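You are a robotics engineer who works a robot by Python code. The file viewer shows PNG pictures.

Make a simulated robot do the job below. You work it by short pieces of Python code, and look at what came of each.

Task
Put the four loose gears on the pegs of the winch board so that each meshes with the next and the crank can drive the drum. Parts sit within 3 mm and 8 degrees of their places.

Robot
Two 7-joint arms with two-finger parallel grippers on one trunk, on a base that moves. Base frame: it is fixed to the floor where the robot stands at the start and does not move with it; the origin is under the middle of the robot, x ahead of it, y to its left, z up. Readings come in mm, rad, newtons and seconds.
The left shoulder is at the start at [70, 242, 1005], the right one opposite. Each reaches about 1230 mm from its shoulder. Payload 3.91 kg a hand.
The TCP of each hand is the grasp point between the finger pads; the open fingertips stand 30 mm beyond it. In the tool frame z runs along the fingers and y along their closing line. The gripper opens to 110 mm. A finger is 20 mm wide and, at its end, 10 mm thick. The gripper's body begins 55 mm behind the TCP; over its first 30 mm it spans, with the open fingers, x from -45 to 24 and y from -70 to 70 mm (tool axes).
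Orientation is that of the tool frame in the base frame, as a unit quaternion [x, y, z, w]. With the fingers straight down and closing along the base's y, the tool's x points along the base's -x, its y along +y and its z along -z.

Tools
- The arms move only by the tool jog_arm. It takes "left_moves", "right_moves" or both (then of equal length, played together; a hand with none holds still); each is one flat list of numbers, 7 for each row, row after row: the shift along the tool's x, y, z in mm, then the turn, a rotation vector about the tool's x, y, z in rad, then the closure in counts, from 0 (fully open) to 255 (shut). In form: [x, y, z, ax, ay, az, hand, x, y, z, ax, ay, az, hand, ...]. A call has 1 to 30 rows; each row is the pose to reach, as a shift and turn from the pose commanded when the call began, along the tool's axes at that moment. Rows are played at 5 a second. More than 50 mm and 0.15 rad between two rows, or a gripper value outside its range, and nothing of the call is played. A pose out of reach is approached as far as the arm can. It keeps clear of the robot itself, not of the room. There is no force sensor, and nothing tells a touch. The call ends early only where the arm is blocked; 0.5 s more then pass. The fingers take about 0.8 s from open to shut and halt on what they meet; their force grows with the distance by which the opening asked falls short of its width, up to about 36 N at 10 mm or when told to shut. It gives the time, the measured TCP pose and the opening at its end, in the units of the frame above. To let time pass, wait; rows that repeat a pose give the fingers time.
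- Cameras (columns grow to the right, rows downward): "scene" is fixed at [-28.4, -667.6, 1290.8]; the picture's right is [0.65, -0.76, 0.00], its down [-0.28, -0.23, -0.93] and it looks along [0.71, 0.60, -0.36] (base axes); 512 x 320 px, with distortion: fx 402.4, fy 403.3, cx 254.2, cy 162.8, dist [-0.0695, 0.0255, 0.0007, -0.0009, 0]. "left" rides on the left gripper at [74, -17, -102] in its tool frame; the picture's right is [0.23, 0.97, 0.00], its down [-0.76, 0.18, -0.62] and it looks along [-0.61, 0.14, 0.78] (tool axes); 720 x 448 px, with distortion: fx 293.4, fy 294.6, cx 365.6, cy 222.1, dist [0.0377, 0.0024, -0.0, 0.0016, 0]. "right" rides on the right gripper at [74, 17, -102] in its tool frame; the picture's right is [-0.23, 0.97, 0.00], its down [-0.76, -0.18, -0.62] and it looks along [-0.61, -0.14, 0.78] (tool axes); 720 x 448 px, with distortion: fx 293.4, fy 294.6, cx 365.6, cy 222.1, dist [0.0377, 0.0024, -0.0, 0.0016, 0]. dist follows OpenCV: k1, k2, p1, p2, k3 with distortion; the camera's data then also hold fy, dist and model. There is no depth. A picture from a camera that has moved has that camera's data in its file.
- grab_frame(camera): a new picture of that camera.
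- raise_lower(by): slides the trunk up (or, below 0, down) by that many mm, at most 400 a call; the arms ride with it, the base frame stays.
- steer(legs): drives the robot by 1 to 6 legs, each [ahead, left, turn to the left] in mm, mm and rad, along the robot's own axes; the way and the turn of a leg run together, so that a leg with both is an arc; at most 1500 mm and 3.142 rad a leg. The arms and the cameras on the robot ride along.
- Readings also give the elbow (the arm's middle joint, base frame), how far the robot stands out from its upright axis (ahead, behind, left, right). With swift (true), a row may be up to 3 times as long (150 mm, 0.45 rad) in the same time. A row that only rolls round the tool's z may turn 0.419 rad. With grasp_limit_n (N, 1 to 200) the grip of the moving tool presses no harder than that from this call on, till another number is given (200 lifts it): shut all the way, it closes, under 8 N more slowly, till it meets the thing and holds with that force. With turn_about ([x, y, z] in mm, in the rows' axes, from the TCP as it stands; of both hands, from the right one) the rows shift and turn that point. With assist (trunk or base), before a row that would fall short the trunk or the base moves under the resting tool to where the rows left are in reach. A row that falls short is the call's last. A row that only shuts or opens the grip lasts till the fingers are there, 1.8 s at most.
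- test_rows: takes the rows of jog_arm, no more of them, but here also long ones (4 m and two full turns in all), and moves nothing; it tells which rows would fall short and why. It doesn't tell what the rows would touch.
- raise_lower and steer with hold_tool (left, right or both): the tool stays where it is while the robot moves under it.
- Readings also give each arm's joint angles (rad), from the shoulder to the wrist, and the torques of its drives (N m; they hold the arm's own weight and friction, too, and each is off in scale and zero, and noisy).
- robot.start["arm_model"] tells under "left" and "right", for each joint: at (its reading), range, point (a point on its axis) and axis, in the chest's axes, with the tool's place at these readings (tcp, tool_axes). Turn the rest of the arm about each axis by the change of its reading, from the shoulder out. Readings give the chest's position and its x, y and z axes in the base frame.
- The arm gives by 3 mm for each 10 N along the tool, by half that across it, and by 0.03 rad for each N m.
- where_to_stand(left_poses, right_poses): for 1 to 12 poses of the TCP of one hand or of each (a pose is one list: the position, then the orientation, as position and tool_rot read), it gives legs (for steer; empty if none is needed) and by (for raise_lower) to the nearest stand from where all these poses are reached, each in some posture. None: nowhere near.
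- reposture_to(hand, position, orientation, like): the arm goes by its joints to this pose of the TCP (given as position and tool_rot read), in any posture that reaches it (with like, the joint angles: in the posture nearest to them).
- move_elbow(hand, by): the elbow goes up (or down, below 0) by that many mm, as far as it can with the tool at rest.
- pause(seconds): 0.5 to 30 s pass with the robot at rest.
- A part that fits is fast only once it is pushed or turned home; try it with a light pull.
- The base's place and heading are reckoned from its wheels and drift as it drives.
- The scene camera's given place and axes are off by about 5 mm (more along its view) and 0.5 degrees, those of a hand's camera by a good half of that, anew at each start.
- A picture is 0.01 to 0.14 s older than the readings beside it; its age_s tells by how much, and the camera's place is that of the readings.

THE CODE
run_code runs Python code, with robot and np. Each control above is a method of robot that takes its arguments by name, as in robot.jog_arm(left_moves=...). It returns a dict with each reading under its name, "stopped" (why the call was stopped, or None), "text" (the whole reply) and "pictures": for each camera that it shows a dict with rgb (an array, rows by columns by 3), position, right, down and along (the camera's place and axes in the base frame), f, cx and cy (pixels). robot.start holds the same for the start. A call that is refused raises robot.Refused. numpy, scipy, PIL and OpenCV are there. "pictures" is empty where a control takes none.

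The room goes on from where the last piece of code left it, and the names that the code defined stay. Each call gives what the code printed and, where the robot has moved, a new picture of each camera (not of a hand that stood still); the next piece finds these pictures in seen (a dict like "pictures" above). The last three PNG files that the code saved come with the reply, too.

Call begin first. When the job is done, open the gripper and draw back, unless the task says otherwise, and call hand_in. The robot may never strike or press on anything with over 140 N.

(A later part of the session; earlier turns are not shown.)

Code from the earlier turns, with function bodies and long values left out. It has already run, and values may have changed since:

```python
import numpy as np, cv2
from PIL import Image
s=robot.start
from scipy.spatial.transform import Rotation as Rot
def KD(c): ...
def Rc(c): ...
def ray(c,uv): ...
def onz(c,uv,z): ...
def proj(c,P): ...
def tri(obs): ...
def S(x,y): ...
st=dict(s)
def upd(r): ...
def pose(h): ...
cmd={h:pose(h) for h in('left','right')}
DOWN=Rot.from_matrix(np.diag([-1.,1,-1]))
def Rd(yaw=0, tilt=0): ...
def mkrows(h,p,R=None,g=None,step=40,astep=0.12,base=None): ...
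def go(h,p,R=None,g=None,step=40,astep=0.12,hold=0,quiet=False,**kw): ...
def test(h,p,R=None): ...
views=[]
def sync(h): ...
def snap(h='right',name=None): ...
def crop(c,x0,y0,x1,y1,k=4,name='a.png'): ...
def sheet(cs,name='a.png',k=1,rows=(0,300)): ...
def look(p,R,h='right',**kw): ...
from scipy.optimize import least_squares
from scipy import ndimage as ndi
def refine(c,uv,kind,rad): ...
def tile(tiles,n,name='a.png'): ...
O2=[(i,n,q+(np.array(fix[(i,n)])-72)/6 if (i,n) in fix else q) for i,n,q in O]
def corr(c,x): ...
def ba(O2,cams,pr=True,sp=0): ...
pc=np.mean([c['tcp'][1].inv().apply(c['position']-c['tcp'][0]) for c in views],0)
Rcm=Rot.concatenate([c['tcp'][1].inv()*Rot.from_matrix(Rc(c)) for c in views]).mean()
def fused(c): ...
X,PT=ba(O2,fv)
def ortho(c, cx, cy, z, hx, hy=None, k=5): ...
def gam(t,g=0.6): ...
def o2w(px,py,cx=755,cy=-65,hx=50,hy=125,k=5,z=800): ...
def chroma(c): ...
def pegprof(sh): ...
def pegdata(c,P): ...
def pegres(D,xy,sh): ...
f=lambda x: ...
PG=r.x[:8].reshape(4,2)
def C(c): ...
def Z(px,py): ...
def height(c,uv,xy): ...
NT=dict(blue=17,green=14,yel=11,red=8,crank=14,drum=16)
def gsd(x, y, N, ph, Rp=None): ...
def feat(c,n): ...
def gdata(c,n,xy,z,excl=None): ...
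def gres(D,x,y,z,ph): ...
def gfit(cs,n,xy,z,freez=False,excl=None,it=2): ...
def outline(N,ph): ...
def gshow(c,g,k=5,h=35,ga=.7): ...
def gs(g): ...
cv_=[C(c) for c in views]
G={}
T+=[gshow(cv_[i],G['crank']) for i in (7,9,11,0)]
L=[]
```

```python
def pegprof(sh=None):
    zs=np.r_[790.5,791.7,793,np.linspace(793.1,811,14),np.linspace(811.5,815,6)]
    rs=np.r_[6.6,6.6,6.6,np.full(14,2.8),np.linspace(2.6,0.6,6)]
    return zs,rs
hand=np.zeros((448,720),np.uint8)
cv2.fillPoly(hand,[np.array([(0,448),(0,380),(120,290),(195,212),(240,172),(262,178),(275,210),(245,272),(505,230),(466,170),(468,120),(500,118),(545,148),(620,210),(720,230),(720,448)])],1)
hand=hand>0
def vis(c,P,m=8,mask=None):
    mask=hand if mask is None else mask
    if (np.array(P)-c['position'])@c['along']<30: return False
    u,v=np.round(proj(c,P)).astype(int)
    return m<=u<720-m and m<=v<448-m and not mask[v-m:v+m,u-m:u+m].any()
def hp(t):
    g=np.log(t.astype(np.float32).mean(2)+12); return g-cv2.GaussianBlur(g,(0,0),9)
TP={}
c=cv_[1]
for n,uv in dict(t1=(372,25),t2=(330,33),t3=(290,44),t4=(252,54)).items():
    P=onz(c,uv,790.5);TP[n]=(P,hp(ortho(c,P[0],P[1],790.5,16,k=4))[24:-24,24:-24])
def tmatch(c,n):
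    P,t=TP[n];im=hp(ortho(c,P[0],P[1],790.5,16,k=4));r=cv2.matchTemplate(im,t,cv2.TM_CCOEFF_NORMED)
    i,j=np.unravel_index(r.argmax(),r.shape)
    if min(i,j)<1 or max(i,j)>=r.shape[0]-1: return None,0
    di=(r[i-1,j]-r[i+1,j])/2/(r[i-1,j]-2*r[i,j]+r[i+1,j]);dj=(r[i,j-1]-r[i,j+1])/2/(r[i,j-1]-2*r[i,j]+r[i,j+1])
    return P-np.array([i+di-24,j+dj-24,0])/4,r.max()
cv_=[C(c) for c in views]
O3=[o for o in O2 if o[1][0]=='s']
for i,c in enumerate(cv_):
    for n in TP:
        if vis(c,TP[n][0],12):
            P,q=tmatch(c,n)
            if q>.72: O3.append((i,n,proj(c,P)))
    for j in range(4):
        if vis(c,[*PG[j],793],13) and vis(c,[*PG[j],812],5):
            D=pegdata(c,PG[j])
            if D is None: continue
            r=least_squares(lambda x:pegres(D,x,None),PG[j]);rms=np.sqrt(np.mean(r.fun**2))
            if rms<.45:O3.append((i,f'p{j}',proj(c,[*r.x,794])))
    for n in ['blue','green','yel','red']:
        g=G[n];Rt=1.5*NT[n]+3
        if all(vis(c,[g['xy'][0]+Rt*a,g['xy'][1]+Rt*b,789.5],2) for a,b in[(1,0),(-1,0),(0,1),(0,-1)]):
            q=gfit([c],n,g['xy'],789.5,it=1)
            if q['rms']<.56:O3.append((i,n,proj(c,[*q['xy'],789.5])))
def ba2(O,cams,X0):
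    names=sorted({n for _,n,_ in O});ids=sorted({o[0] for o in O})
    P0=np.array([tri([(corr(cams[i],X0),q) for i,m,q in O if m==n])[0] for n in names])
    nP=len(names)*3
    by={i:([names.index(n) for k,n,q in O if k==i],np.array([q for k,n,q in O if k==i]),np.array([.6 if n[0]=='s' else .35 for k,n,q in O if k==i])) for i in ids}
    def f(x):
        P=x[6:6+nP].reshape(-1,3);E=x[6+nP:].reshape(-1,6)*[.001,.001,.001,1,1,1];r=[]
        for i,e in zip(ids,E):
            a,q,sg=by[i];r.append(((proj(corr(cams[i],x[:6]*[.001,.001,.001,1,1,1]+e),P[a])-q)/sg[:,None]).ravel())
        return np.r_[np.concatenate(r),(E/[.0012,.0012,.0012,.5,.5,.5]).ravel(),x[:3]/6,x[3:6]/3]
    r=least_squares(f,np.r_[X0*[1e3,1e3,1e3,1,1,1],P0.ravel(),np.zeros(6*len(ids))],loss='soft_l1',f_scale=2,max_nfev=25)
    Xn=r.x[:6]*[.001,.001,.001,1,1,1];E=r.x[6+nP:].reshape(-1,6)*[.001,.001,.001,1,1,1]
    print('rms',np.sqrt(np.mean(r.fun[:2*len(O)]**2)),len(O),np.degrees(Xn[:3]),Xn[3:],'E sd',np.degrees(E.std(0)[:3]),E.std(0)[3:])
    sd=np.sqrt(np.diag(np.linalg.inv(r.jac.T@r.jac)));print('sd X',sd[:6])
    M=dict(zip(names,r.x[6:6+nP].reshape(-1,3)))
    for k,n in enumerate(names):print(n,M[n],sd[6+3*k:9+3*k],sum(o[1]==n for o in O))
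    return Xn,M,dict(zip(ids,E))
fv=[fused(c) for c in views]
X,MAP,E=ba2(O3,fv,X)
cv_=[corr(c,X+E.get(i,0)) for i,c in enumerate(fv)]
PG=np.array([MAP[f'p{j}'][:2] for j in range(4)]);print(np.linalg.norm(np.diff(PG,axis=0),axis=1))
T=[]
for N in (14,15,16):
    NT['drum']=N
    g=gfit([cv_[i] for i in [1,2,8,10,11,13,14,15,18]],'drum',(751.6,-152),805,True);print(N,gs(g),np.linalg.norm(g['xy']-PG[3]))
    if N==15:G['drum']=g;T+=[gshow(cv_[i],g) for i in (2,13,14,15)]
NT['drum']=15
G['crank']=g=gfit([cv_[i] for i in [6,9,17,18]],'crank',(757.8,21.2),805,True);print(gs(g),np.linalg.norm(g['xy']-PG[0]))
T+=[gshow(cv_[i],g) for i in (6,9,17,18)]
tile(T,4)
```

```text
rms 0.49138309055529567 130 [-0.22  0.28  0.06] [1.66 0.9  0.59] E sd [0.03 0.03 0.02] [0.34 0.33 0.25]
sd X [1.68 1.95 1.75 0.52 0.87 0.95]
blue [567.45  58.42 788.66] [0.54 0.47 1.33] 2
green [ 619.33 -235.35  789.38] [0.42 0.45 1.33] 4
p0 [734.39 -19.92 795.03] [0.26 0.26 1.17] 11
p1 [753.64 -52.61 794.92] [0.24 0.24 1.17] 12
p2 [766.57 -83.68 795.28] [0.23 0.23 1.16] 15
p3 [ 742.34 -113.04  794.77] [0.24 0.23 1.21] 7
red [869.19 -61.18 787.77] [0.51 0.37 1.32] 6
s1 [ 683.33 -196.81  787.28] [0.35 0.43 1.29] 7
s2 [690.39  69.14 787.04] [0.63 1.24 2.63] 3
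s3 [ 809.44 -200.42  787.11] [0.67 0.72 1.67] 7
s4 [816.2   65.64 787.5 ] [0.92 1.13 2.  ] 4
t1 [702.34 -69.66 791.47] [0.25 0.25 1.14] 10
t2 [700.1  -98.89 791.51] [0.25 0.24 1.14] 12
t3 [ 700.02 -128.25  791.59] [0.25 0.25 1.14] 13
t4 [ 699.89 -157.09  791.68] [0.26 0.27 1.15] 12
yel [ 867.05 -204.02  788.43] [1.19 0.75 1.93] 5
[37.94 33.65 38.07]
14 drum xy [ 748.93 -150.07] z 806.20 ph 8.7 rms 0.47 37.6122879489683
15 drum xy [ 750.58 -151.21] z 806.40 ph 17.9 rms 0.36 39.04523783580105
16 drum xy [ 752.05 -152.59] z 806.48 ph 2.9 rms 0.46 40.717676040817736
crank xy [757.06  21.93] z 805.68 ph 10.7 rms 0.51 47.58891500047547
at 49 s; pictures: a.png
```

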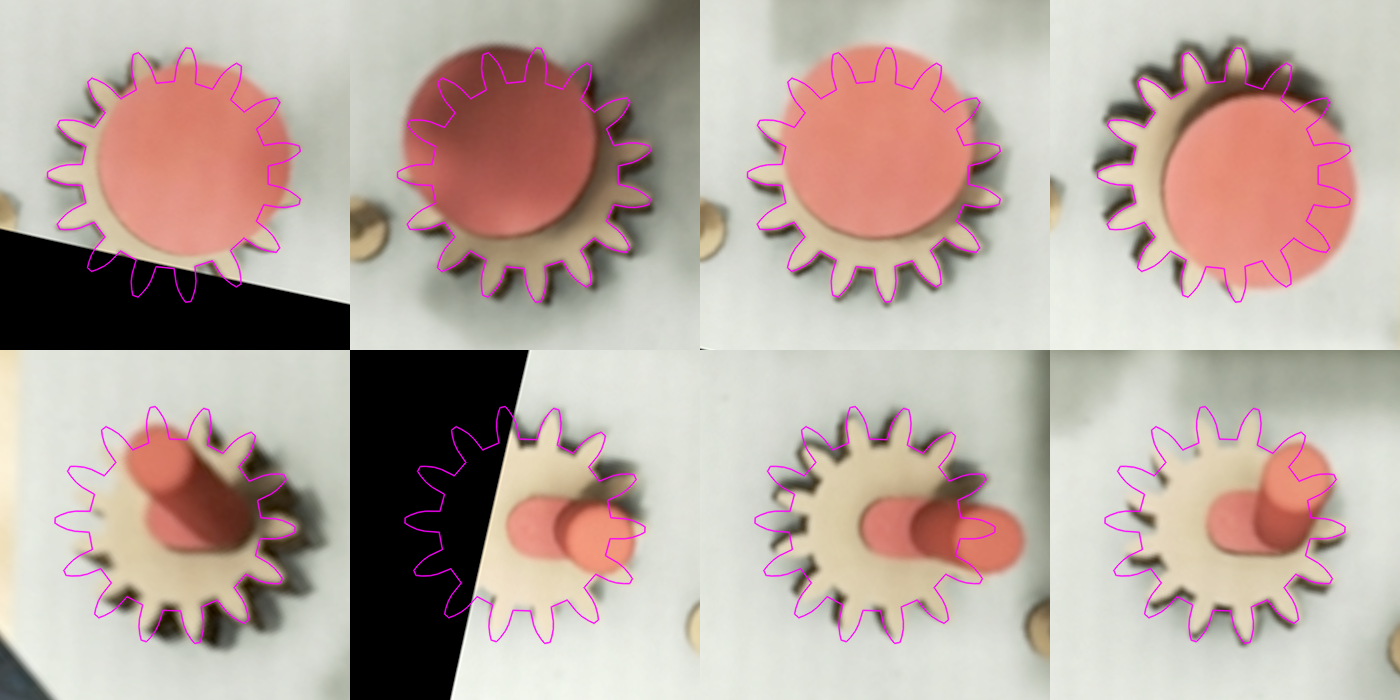

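```python
T=[]
for N in (12,13,14):
    NT['crank']=N
    g=gfit([cv_[i] for i in [6,9,17,18]],'crank',(757,20.5),805.5,True);print(N,gs(g),np.linalg.norm(g['xy']-PG[0]))
    if N==13:G['crank']=g;T+=[gshow(cv_[i],g) for i in (6,9,17,18)]
NT['crank']=13
tile(T,4)
import itertools
pts=np.array([G['crank']['xy'],*PG,G['drum']['xy']]);dd=np.linalg.norm(np.diff(pts,axis=0),axis=1);print(dd)
res=[]
for pm in itertools.permutations(['blue','green','yel','red']):
    n=np.array([NT[k] for k in('crank',*pm,'drum')])*1.5;e=dd-n[1:]-n[:-1];res.append((np.abs(e-.5).max(),pm,e))
for q in sorted(res,key=lambda a:a[0])[:3]:print(q)
```

```text
12 crank xy [756.12  22.06] z 805.42 ph 12.5 rms 0.53 47.26369620785463
13 crank xy [756.6   19.82] z 805.61 ph 19.2 rms 0.34 45.52527342716325
14 crank xy [757.01  21.94] z 805.68 ph 10.8 rms 0.51 47.574128024879975
[45.53 37.94 33.65 38.07 39.05]
(np.float64(0.45476216419894655), ('blue', 'red', 'green', 'yel'), array([0.53, 0.44, 0.65, 0.57, 0.05]))
(np.float64(4.525273427163256), ('green', 'red', 'blue', 'yel'), array([ 5.03,  4.94, -3.85, -3.93,  0.05]))
(np.float64(4.571237558614932), ('blue', 'yel', 'green', 'red'), array([ 0.53, -4.06, -3.85,  5.07,  4.55]))
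at 49 s; pictures: a.png
```

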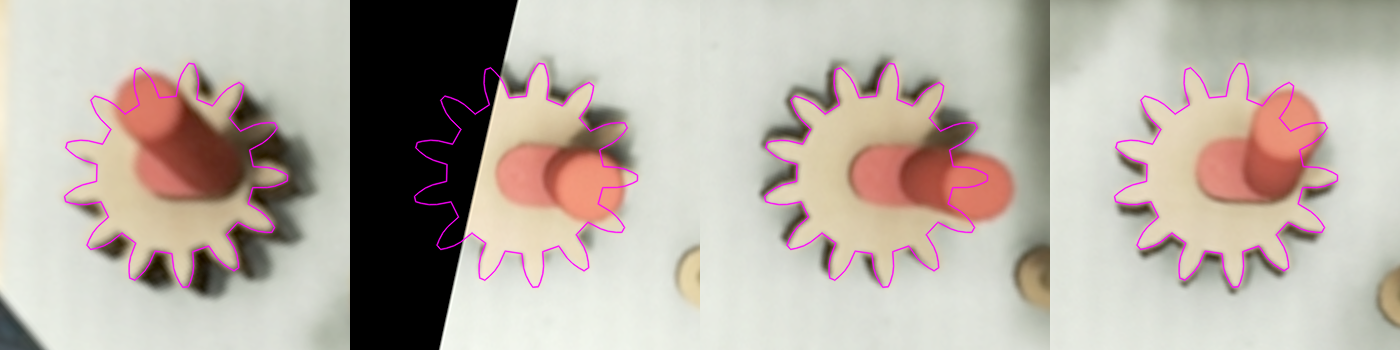

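```python
rc0=s['pictures']['right']
print('floor/skirting',onz(rc0,(210,113),0),onz(rc0,(320,92),0),onz(rc0,(425,68),0))
lc0=s['pictures']['left'];print(onz(lc0,(330,32),0),onz(lc0,(680,130),0))
print('table back edge',[onz(cv_[11],p,777) for p in[(160,252),(380,248)]],onz(cv_[14],(271,262),777),onz(cv_[13],(89,142),777))
crop(rc0,150,30,500,160,4,'b.png')
# flange and handle
def redblob(c,uv):
    im=c['rgb'].astype(float);m=(im[...,0]-im[...,1])/(im.sum(2)+20)>.17
    l,_=ndi.label(m);return l==l[uv[1],uv[0]]
ob=[];ar=[]
for i,uv in[(2,(322,42)),(14,(382,88)),(15,(338,103)),(13,(367,118)),(11,(232,103)),(18,(110,147))]:
    m=redblob(cv_[i],uv);yy,xx=np.nonzero(m&~ndi.binary_erosion(m));ob.append((cv_[i],np.c_[xx,yy]))
def f(x): return np.concatenate([np.hypot(*(onz(c,u.astype(float),x[2])[:,:2]-x[:2]).T)-x[3] for c,u in ob])
print('flange',least_squares(f,[750,-151,830,17]).x)
print('handle',tri([(cv_[1],(518,99)),(cv_[17],(366,117)),(cv_[18],(353,109)),(cv_[9],(350,46))]))
chain=['crank','blue','red','green','yel','drum']
CEN=dict(zip(chain,pts))
def mate(a,pha,b):
    d=CEN[b]-CEN[a];th=np.degrees(np.arctan2(d[1],d[0]))
    ua=(pha-th)*NT[a]/360;return (th+180+(0.5-ua)*360/NT[b])%(360/NT[b])
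ph=G['crank']['ph']
for a,b in zip(chain,chain[1:]): ph=mate(a,ph,b);print('from crank',b,ph,'pitch',360/NT[b])
ph=G['drum']['ph'];print(ph)
for a,b in zip(chain[::-1],chain[::-1][1:]): ph=mate(a,ph,b);print('from drum',b,ph)
def fclear(n,yaw,others,op=2.5):
    N=NT[n];r0=1.5*N+3;u=np.array([-np.sin(np.radians(yaw)),np.cos(np.radians(yaw))]);v=np.array([u[1],-u[0]])
    best=99
    for k in chain:
        if k==n:continue
        R=1.5*NT[k]+3 if k in others else 3
        d=CEN[k]-CEN[n];a=abs(d@u);b=abs(d@v)
        best=min(best,np.hypot(max(0,r0-1-a,a-(r0+10+op)),max(0,b-10))-R)
    return best
for n in chain[1:5]:
    print(n,'all:',{y:round(fclear(n,y,chain),1) for y in range(-150,-29,10)})
    print(n,'fixed only:',{y:round(fclear(n,y,['crank','drum']),1) for y in range(-150,-29,10)})
```

```text
floor/skirting [  887.   -1122.73     0.  ] [ 908.05 -681.82    0.  ] [ 918.53 -292.      0.  ]
[948.57 196.75   0.  ] [ 977.27 1636.16    0.  ]
table back edge [array([ 921.86, -311.72,  777.  ]), array([931.18, -61.05, 777.  ])] [ 919.41 -315.5   777.  ] [ 922.71 -312.6   777.  ]
flange [ 751.01 -151.73  830.13   16.91]
handle (array([756.45,  10.85, 840.18]), [array([-0.5,  0.5]), array([0.1, 0.4]), array([ 0.5, -0.2]), array([-0.4, -0.3])])
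from crank blue 7.87846219793709 pitch 21.176470588235293
from crank red 44.767589186418135 pitch 45.0
from crank green 9.942075896577968 pitch 25.714285714285715
from crank yel 20.244557309939694 pitch 32.72727272727273
from crank drum 18.257208085883235 pitch 24.0
17.905240938804436
from drum yel 20.724512510501683
from drum green 9.56496823899353
from drum red 0.42752758719086614
from drum blue 7.567902950514689
from drum crank 19.63261089879991
blue all: {-150: np.float64(-15.0), -140: np.float64(-15.0), -130: np.float64(-12.3), -120: np.float64(-6.3), -110: np.float64(-0.9), -100: np.float64(4.1), -90: np.float64(7.7), -80: np.float64(2.8), -70: np.float64(-2.8), -60: np.float64(-9.2), -50: np.float64(-16.1), -40: np.float64(-18.8), -30: np.float64(-18.0)}
blue fixed only: {-150: np.float64(-3.0), -140: np.float64(-3.0), -130: np.float64(-0.3), -120: np.float64(5.7), -110: np.float64(11.1), -100: np.float64(12.8), -90: np.float64(7.7), -80: np.float64(2.8), -70: np.float64(-2.8), -60: np.float64(-9.2), -50: np.float64(-16.1), -40: np.float64(-18.8), -30: np.float64(-18.0)}
red all: {-150: np.float64(-18.1), -140: np.float64(-19.4), -130: np.float64(-19.8), -120: np.float64(-18.2), -110: np.float64(-14.2), -100: np.float64(-9.6), -90: np.float64(-5.8), -80: np.float64(-2.9), -70: np.float64(-0.3), -60: np.float64(1.3), -50: np.float64(-1.5), -40: np.float64(-4.1), -30: np.float64(-7.3)}
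red fixed only: {-150: np.float64(2.9), -140: np.float64(1.6), -130: np.float64(3.0), -120: np.float64(7.3), -110: np.float64(11.3), -100: np.float64(15.3), -90: np.float64(18.1), -80: np.float64(20.8), -70: np.float64(23.7), -60: np.float64(22.3), -50: np.float64(19.5), -40: np.float64(16.9), -30: np.float64(13.7)}
green all: {-150: np.float64(-15.0), -140: np.float64(-14.9), -130: np.float64(-9.5), -120: np.float64(-4.6), -110: np.float64(-0.2), -100: np.float64(4.0), -90: np.float64(-0.1), -80: np.float64(-4.8), -70: np.float64(-10.2), -60: np.float64(-16.2), -50: np.float64(-18.6), -40: np.float64(-17.9), -30: np.float64(-18.5)}
green fixed only: {-150: np.float64(-3.0), -140: np.float64(-2.9), -130: np.float64(2.5), -120: np.float64(7.4), -110: np.float64(11.8), -100: np.float64(16.0), -90: np.float64(16.4), -80: np.float64(11.7), -70: np.float64(6.3), -60: np.float64(0.3), -50: np.float64(-2.1), -40: np.float64(-1.4), -30: np.float64(-2.0)}
yel all: {-150: np.float64(-20.0), -140: np.float64(-16.9), -130: np.float64(-11.6), -120: np.float64(-6.6), -110: np.float64(-2.5), -100: np.float64(-0.9), -90: np.float64(-4.6), -80: np.float64(-9.3), -70: np.float64(-14.7), -60: np.float64(-19.1), -50: np.float64(-18.6), -40: np.float64(-17.9), -30: np.float64(-18.5)}
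yel fixed only: {-150: np.float64(-20.0), -140: np.float64(-16.9), -130: np.float64(-11.6), -120: np.float64(-6.6), -110: np.float64(-2.5), -100: np.float64(0.9), -90: np.float64(4.5), -80: np.float64(8.1), -70: np.float64(6.1), -60: np.float64(1.9), -50: np.float64(-1.0), -40: np.float64(-4.7), -30: np.float64(-9.3)}
at 49 s; pictures: b.png
```

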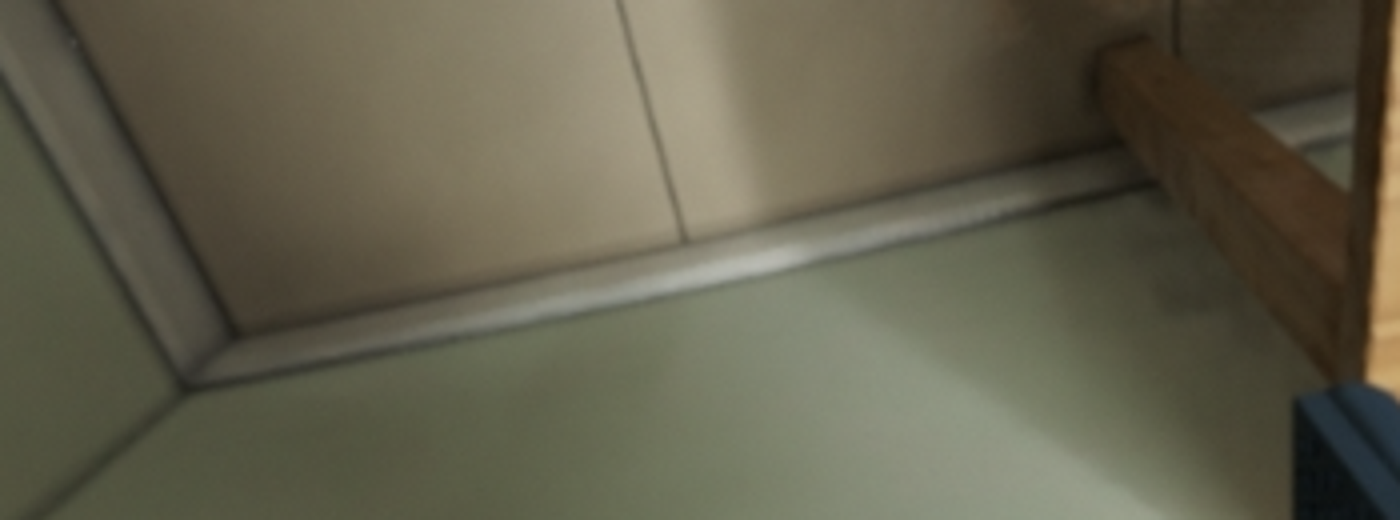

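```python
TGT=dict(blue=7.7,red=0.1,green=9.7,yel=20.5)
Rct=Rcm*Rot.from_rotvec(X[:3]); pct=pc+Rcm.apply(X[3:6]); print(pct)
def tool_of(c):
    R=Rot.from_matrix(Rc(c))*Rct.inv(); return c['position']-R.apply(pct),R
def toolcam(c):
    d=dict(c);d['position']=pct.copy();d['right'],d['down'],d['along']=Rct.as_matrix().T;return d
def ypt(R):
    M=R.as_matrix();yaw=np.degrees(np.arctan2(M[1,1],M[0,1]))-90
    return (yaw+180)%360-180,np.degrees(M[:2,2])
def cnt(w): return float(np.clip(255*(1-w/110),0,255))
sync('left');go('left',pose('left')[0]+[-130,0,0])
sync('right');r=go('right',[840,-61,900],Rd(-0.4),g=cnt(48));print(st['stands out'])
robot.pause(seconds=.5);c=C(snap());print(tool_of(c)[0],ypt(tool_of(c)[1]))
g=gfit([c],'red',MAP['red'],788.5);print(gs(g))
```

```text
[  71.89   18.93 -102.66]
left at [ 735.2  303.6 1106.3] err [-1.9 -1.   4.7] rot err deg [0. 0. 0.] w 110.2
right at [840.6 -61.9 901.6] err [ 0.6 -0.9  1.6] rot err deg [-0.23  0.   -0.17] w 48.0
[898.0, 270.0, 738.0, 560.0]
[840.84 -61.86 900.84] (np.float64(-0.5655164327419016), array([ 0.07, -0.21]))
red xy [868.6  -60.28] z 788.50 ph 22.2 rms 0.36
at 53 s; pictures: scene, right, left
```

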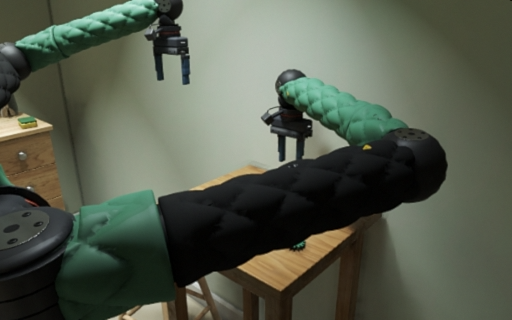

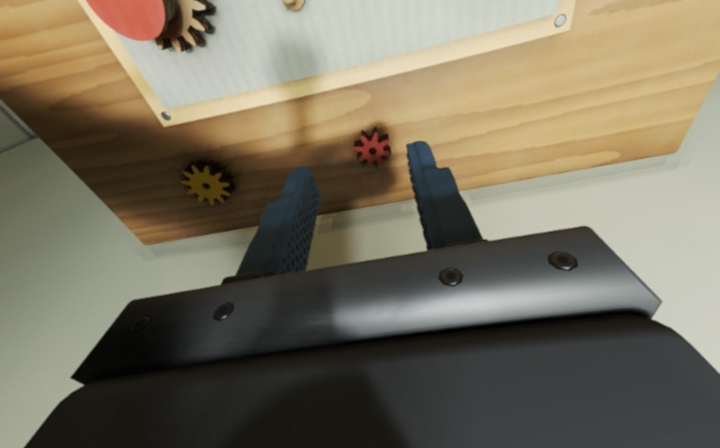

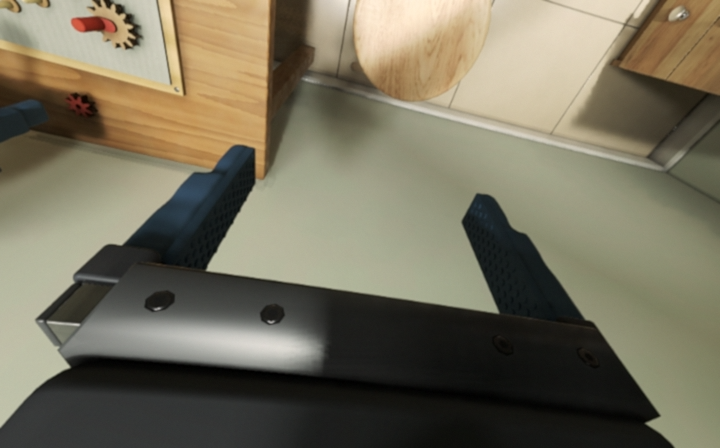

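```python
def rel(h,d,dyaw=0,dtilt=(0,0),**kw):
    p,R=cmd[h]
    return go(h,p+np.array(d,float),Rot.from_rotvec(np.radians([dtilt[0],dtilt[1],dyaw]))*R,quiet=True,**kw)
def shot():
    robot.pause(seconds=.5);return C(snap())
def moveto(c,p,R,**kw):
    # move so that the tool, as seen at picture c, gets to p,R
    p0,R0=tool_of(c);cmd['right']=(p0,R0);return go('right',p,R,quiet=True,**kw)
def fshow(c,name='a.png',box=(260,70,480,230),k=6,extra=None):
    t=np.ascontiguousarray(gam(cv2.resize(c['rgb'][box[1]:box[3],box[0]:box[2]],None,fx=k,fy=k,interpolation=cv2.INTER_CUBIC),.7))
    tc=toolcam(c);w=c['w']/2
    def L(P,cam=tc,col=(255,0,255)):
        cv2.polylines(t,[np.round(((proj(cam,P)-box[:2]+.5)*k-.5)*16).astype(np.int32)],False,col,1,cv2.LINE_AA,4)
    for sg in(1,-1):
        L([[10,sg*w,0],[10,sg*w,30],[-10,sg*w,30],[-10,sg*w,0]]);L([[10,sg*w,30],[10,sg*(w+10),30],[10,sg*(w+10),15]])
    for P in extra or []:L(P,c,(0,255,255))
    Image.fromarray(t).save(name)
moveto(c,[868.8,-60.8,835],Rd(-0.3),step=20)
c=shot();p,R=tool_of(c);print(p,ypt(R),st['right_position'],st['stands out'])
g=gfit([c],'red',MAP['red'],788.5);print(gs(g))
g2=gfit([c,C(views[-2])],'red',MAP['red'],788.5,True);print(gs(g2))
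fshow(c)
```

```text
[869.37 -59.87 833.72] (np.float64(-0.37663798950495675), array([-0.12, -0.1 ])) [869.0, -59.5, 833.5] [925.0, 270.0, 737.0, 546.0]
red xy [869.73 -60.64] z 788.50 ph 21.8 rms 0.36
red xy [865.74 -59.59] z 796.28 ph 21.9 rms 0.36
at 55 s; pictures: scene, right, a.png
```

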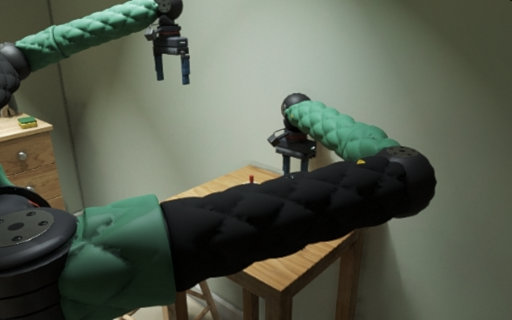

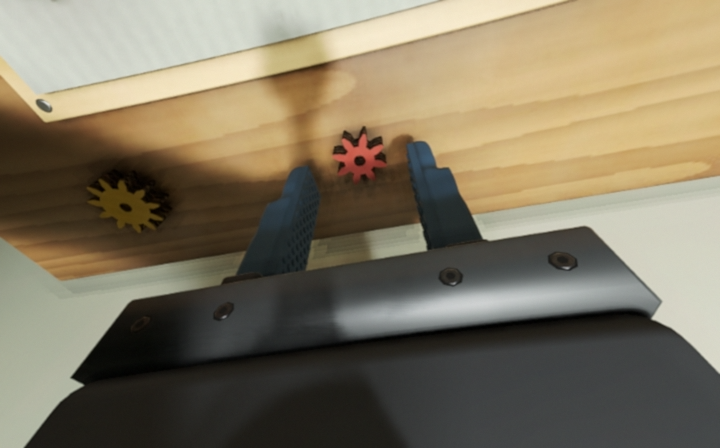

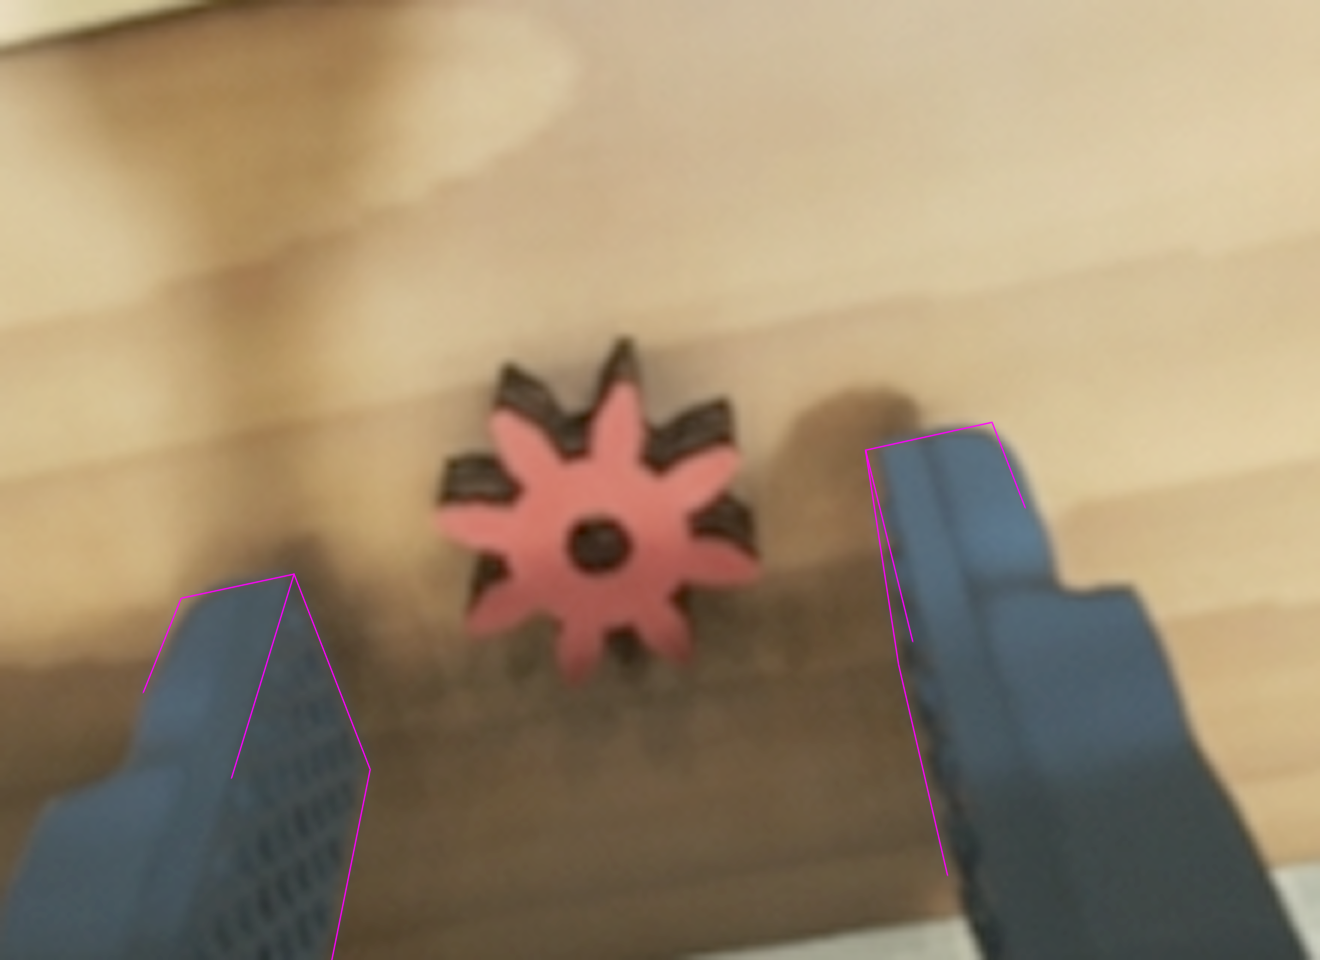

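```python
moveto(c,[*g['xy'],811.3],Rd(-0.5),step=8,g=cnt(40))
c=shot();p,R=tool_of(c);print(p,ypt(R),st['right_position'])
g=gfit([c],'red',g['xy'],788.5);print(gs(g), R.inv().apply(np.r_[g['xy'],g['z']]-p))
fshow(c)
```

```text
[868.88 -61.62 810.74] (np.float64(-0.5540921713019031), array([0.07, 0.3 ])) [869.2, -60.8, 810.8]
red xy [869.47 -60.58] z 788.50 ph 22.1 rms 0.33 [-0.54  0.93 22.24]
at 56 s; pictures: scene, right, a.png
```

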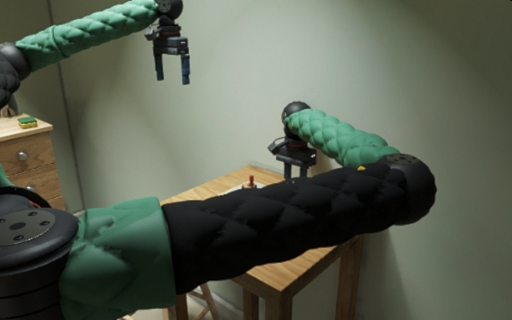

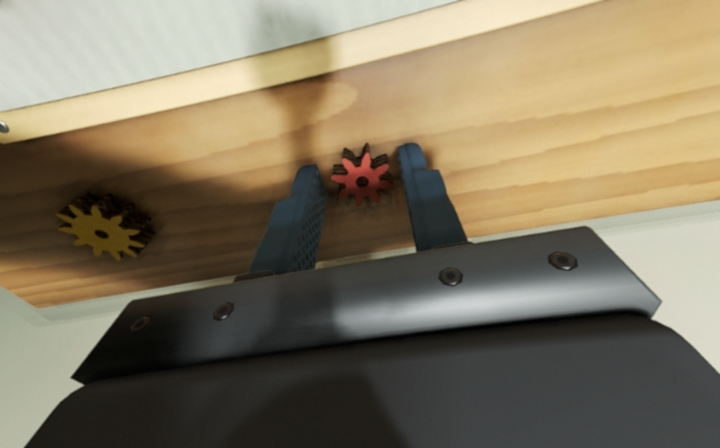

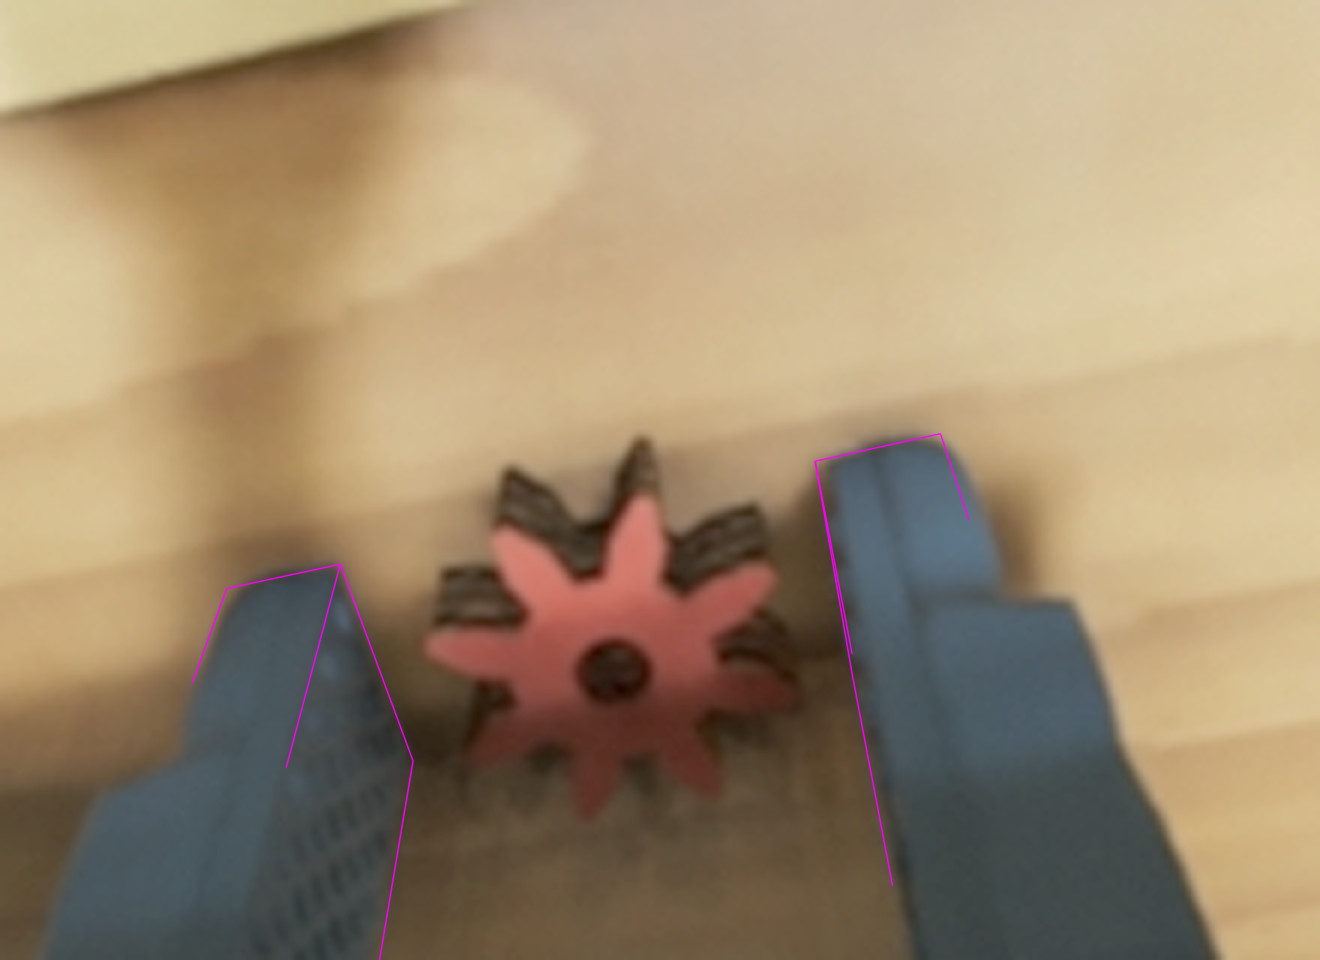

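```python
def vcam(c):
    d=dict(c);d['position']=DOWN.apply(pct);d['right'],d['down'],d['along']=(DOWN*Rct).as_matrix().T;return d
def fmask(w,grow=1):
    tc=toolcam(views[0]);m=np.zeros((448,720),np.uint8)
    for sg in(1,-1):
        for z0,z1,th in[(14,30,11),(-55,14,20)]:
            P=[[x,sg*(w/2+y),z] for x in(-10,10) for y in(0,th) for z in(z0,z1)]
            cv2.fillConvexPoly(m,cv2.convexHull(np.round(proj(tc,P)).astype(np.int32)),1)
    cv2.fillPoly(m,[np.array([(0,448),(0,380),(120,290),(590,220),(720,230),(720,448)])],1)
    return ndi.binary_dilation(m>0,iterations=grow)
def inhand(c,n,z,xy=(0,0)):
    v=vcam(c);g=gfit([v],n,xy,z,excl=fmask(c['w']));return g,gshow(v,g,k=8)
def setgrip(gv,hold=1,**kw):
    p,R=cmd['right'];return go('right',p,R,g=gv,hold=hold,quiet=True,**kw)
rel('right',[0,0.5,0]);setgrip(255,hold=2,grasp_limit_n=20)
c=shot();p,R=tool_of(c);print(p,ypt(R),st['right_width'])
ZH=788.5-810.9
h0,t0=inhand(c,'red',ZH);print(gs(h0))
rel('right',[0,0,30],step=10);rel('right',[-15,0,45],step=20)
c=shot();h1,t1=inhand(c,'red',ZH);print(gs(h1),st['right_width'])
tile([t0,t1],2)
```

```text
[869.03 -60.94 810.91] (np.float64(-0.5888843567607864), array([-0.19,  0.1 ])) 27.4
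red xy [ 1.25 -0.06] z -22.40 ph 22.6 rms 0.34
red xy [ 1.32 -0.05] z -22.40 ph 22.7 rms 0.33 27.4
at 62 s; pictures: scene, right, a.png
```

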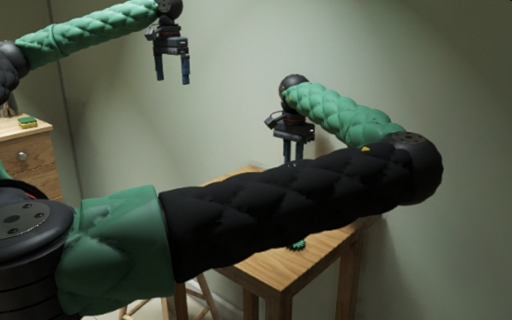

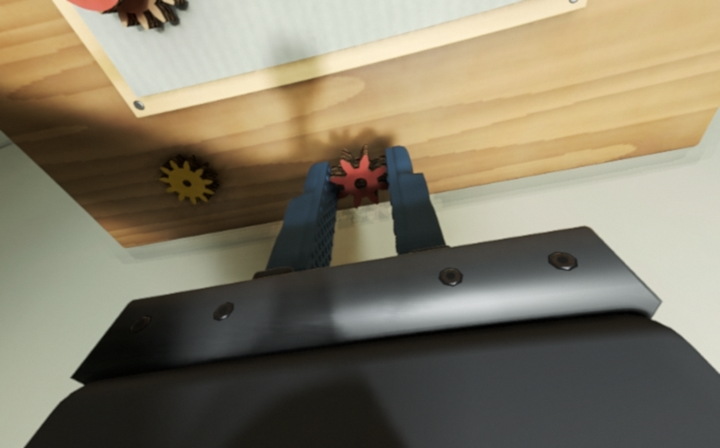

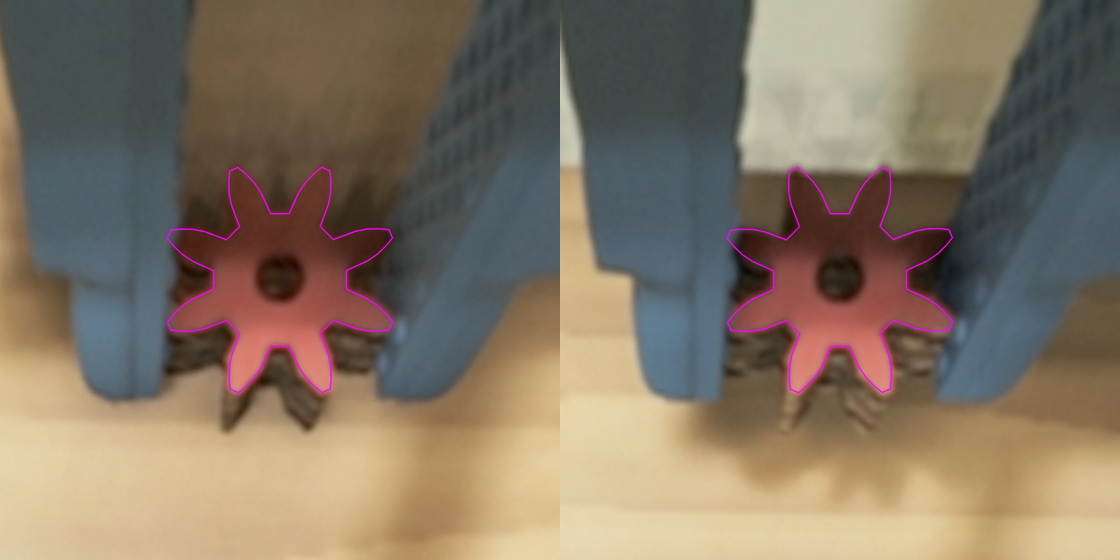

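```python
MAP['crank']=np.r_[G['crank']['xy'],805.7];MAP['drum']=np.r_[G['drum']['xy'],806.3]
placed={}   # name -> peg index
PI=dict(blue=0,red=1,green=2,yel=3)
def heldmask(c,n,h):
    m=fmask(c['w'],2).astype(np.uint8)
    if n:
        v=vcam(c);Rt=1.5*NT[n]+4;th=np.linspace(0,6.28,40)
        P=np.vstack([np.c_[h['xy'][0]+Rt*np.cos(th),h['xy'][1]+Rt*np.sin(th),0*th+z] for z in(h['z'],h['z']-12)])
        cv2.fillConvexPoly(m,cv2.convexHull(np.round(proj(v,P)).astype(np.int32)),1)
    return m>0
GPH={}
def loc(c,n=None,h=None,pr=True):
    m=heldmask(c,n,h);ob=[]
    for k in TP:
        if vis(c,TP[k][0],12,m):
            P,q=tmatch(c,k)
            if q>.72:ob.append((k,MAP[k],proj(c,P),.4))
    for j in range(4):
        if j in placed.values():continue
        if vis(c,[*PG[j],793],14,m) and vis(c,[*PG[j],812],6,m):
            D=pegdata(c,PG[j])
            if D is None:continue
            keep=~m[D['uv'][:,1].astype(int),D['uv'][:,0].astype(int)]
            for kk in('uv','d','F'):D[kk]=D[kk][keep]
            r=least_squares(lambda x:pegres(D,x,None),PG[j]+[.5,0]);rms=np.sqrt(np.mean(r.fun**2))
            if rms<.45:ob.append((f'p{j}',MAP[f'p{j}'],proj(c,[*r.x,794]),.35))
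    for k in ['crank','drum']+list(placed):
        P=MAP[k] if k in('crank','drum') else np.r_[PG[placed[k]],806]
        Rt=1.5*NT[k];th=np.arange(12)*np.pi/6
        fr=np.mean([vis(c,P+[Rt*np.cos(a),Rt*np.sin(a),0],2,m) for a in th])
        if fr>=.5:
            q=gfit([c],k,P,P[2],excl=m,it=1)
            if pr:print('  ',gs(q),'vis',round(fr,2))
            if q['rms']<.5:ob.append((k,P,proj(c,[*q['xy'],P[2]]),.5 if fr>.7 else .9));GPH[k]=q['ph']
    if not ob: print('no features');return c
    sg=np.array([.0012,.0012,.0012,.6,.6,.6])
    f=lambda e:np.r_[np.ravel([(proj(corr(c,e*sg),P)-q)/s_ for _,P,q,s_ in ob]),e]
    r=least_squares(f,np.zeros(6),loss='soft_l1',f_scale=2);c2=corr(c,r.x*sg)
    if pr:print('loc shift',tool_of(c2)[0]-tool_of(c)[0],{o[0]:np.round(proj(c2,o[1])-o[2],1).tolist() for o in ob})
    return c2
def gearpose(c,h):
    p,R=tool_of(c);Rv=R*DOWN.inv()
    top=p+Rv.apply([*h['xy'],h['z']]);return top,(ypt(R)[0]+h['ph'])%(360/NT[h['n']]),ypt(R)[1]
def want(h,xy,ztop,yaw):
    R=Rd(yaw);return np.r_[xy,ztop]-(R*DOWN.inv()).apply([*h['xy'],h['z']]),R
H=h1;n='red';YAW=-67.55
p,R=want(H,PG[1],868,YAW);print(test('right',p,R))
moveto(c,p,R,step=25)
c=shot();p,R=want(H,PG[1],836,YAW);moveto(c,p,R,step=10)
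c=loc(shot(),n,H);print(gearpose(c,H),PG[1])
h2,t=inhand(c,n,ZH);print(gs(h2))
```

```text
every row is in reach
   crank xy [757.21  20.15] z 805.70 ph 19.2 rms 0.19 vis 0.5
loc shift [-0.33 -0.4  -0.3 ] {'t1': [0.4, -0.2], 'p0': [-0.2, 0.2], 'crank': [-0.5, -0.3]}
(array([752.87, -53.68, 835.11]), np.float64(44.852313863521296), array([0.16, 0.19])) [753.64 -52.61]
red xy [ 1.1  -0.14] z -22.40 ph 22.0 rms 0.41
at 66 s; pictures: scene, right
```

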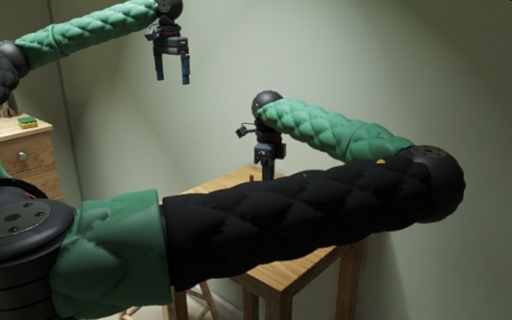

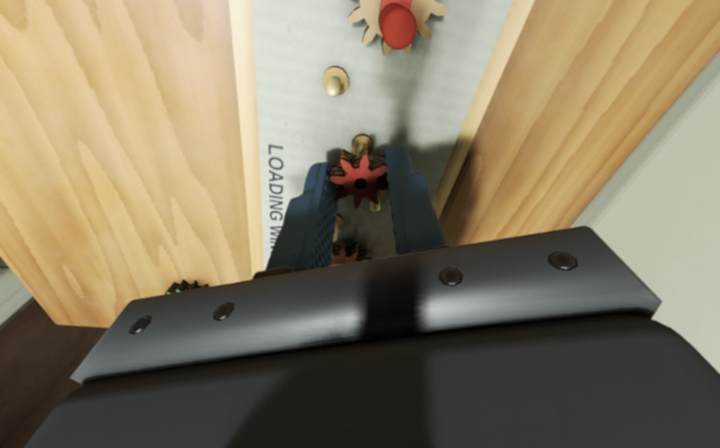

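```python
def adjust(c,ztop,xy=None,ph=None,gain=1,step=5,**kw):
    top,phase,tilt=gearpose(c,H);xy=PG[PI[n]] if xy is None else xy
    pit=360/NT[n];dy=((TGT[n] if ph is None else ph)-phase+pit/2)%pit-pit/2
    d=np.r_[(xy-top[:2])*gain,ztop-top[2]]
    print('adjust',d,round(dy,2));return rel('right',d,dyaw=dy*gain,step=step,**kw)
def circ(xy,r,z):
    th=np.linspace(0,2*np.pi,30);return np.c_[xy[0]+r*np.cos(th),xy[1]+r*np.sin(th),0*th+z]
def check(box=(270,60,470,230)):
    c=loc(shot(),n,H);print('gear',gearpose(c,H),'peg',PG[PI[n]],'w',c['w'])
    h2,t=inhand(c,n,H['z'],H['xy']);print('in hand',gs(h2))
    fshow(c,box=box,extra=[circ(PG[j],6.6,794) for j in range(4) if j not in placed.values()]+[np.array([[*PG[PI[n]],794],[*PG[PI[n]],816]])])
    return c
adjust(c,830.5);c=check()
```

```text
adjust [ 0.77  1.07 -4.61] 0.25
   crank xy [756.45  20.16] z 805.70 ph 19.2 rms 0.19 vis 0.5
loc shift [ 0.36 -0.44 -0.29] {'t1': [0.4, -0.2], 'p0': [-0.1, 0.3], 'crank': [-0.4, -0.4]}
gear (array([753.95, -51.94, 830.42]), np.float64(44.87783710007114), array([0.17, 0.23])) peg [753.64 -52.61] w 27.4
in hand red xy [ 1.09 -0.03] z -22.40 ph 22.4 rms 0.40
at 67 s; pictures: scene, right, a.png
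```

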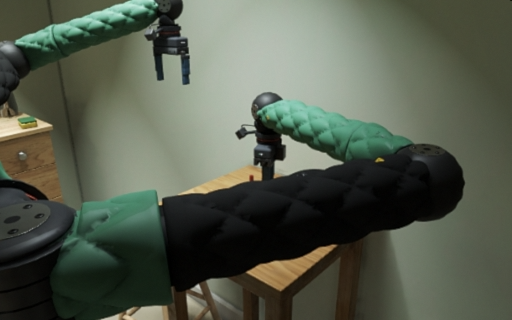

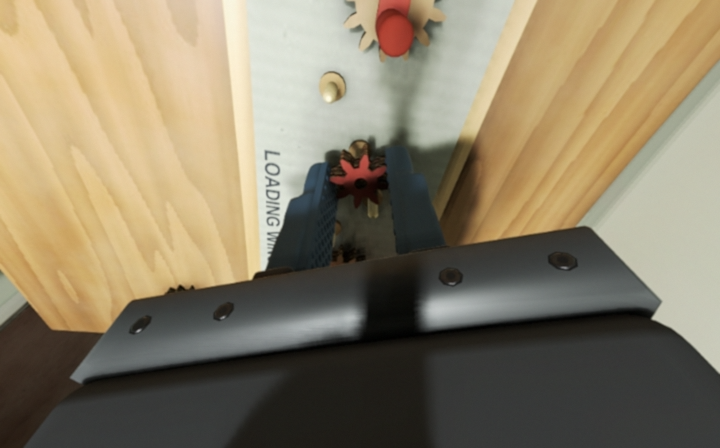

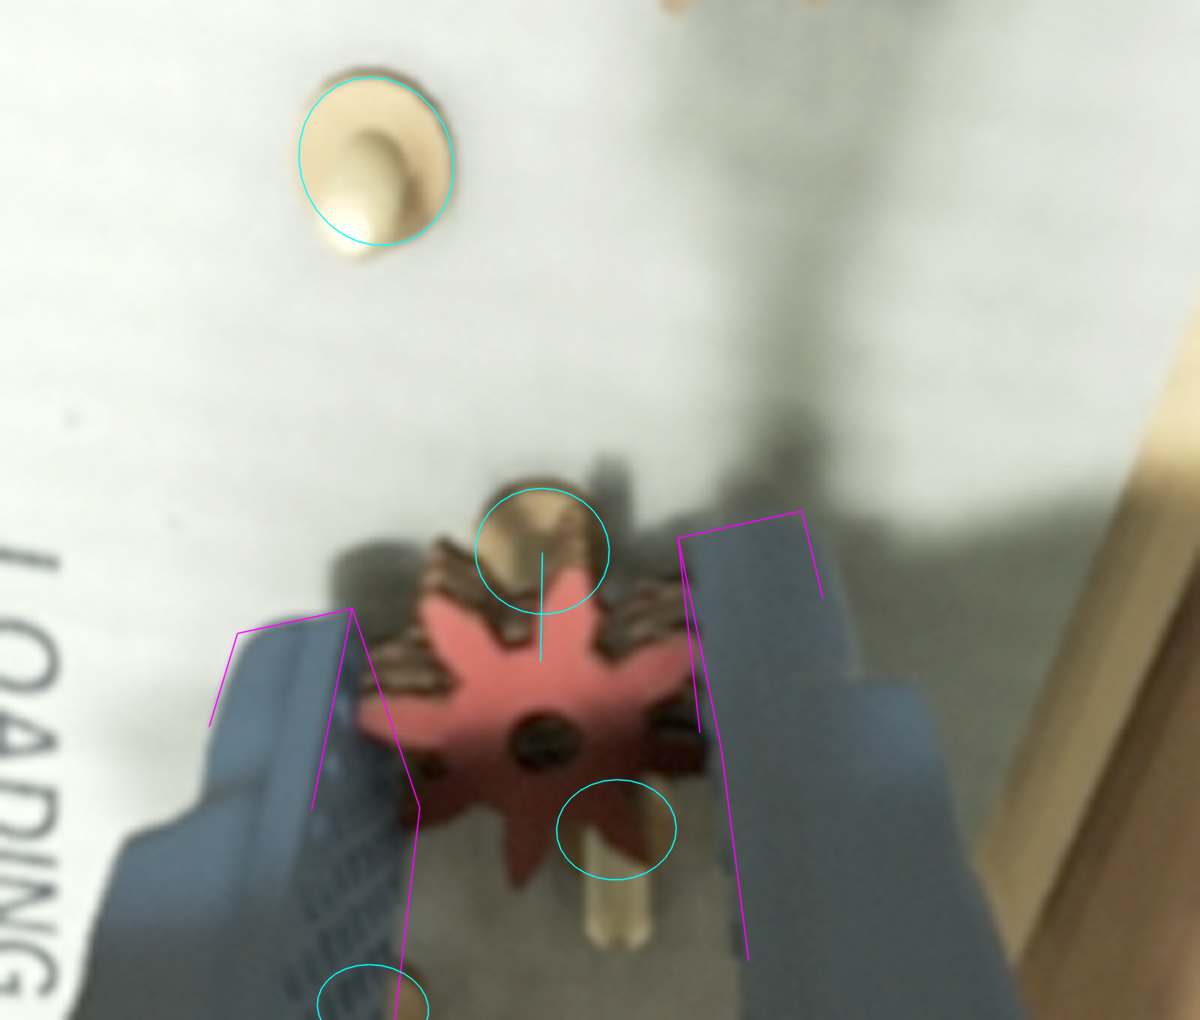

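```python
adjust(c,824,gain=.6,step=2);adj=None
rel('right',[0,0,-9],step=2)
c=check()
```

```text
adjust [-0.19 -0.4  -6.42] 0.22
   crank xy [756.68  20.59] z 805.70 ph 19.3 rms 0.17 vis 0.5
loc shift [-0.11 -0.91  0.55] {'t1': [0.1, -0.0], 'p0': [-0.1, 0.3], 'crank': [0.1, -0.6]}
gear (array([753.75, -53.45, 815.88]), np.float64(0.38412063041300115), array([ 0.13, -0.05])) peg [753.64 -52.61] w 27.4
in hand red xy [ 1.13 -0.11] z -22.40 ph 22.2 rms 0.38
at 70 s; pictures: scene, right, a.png
```

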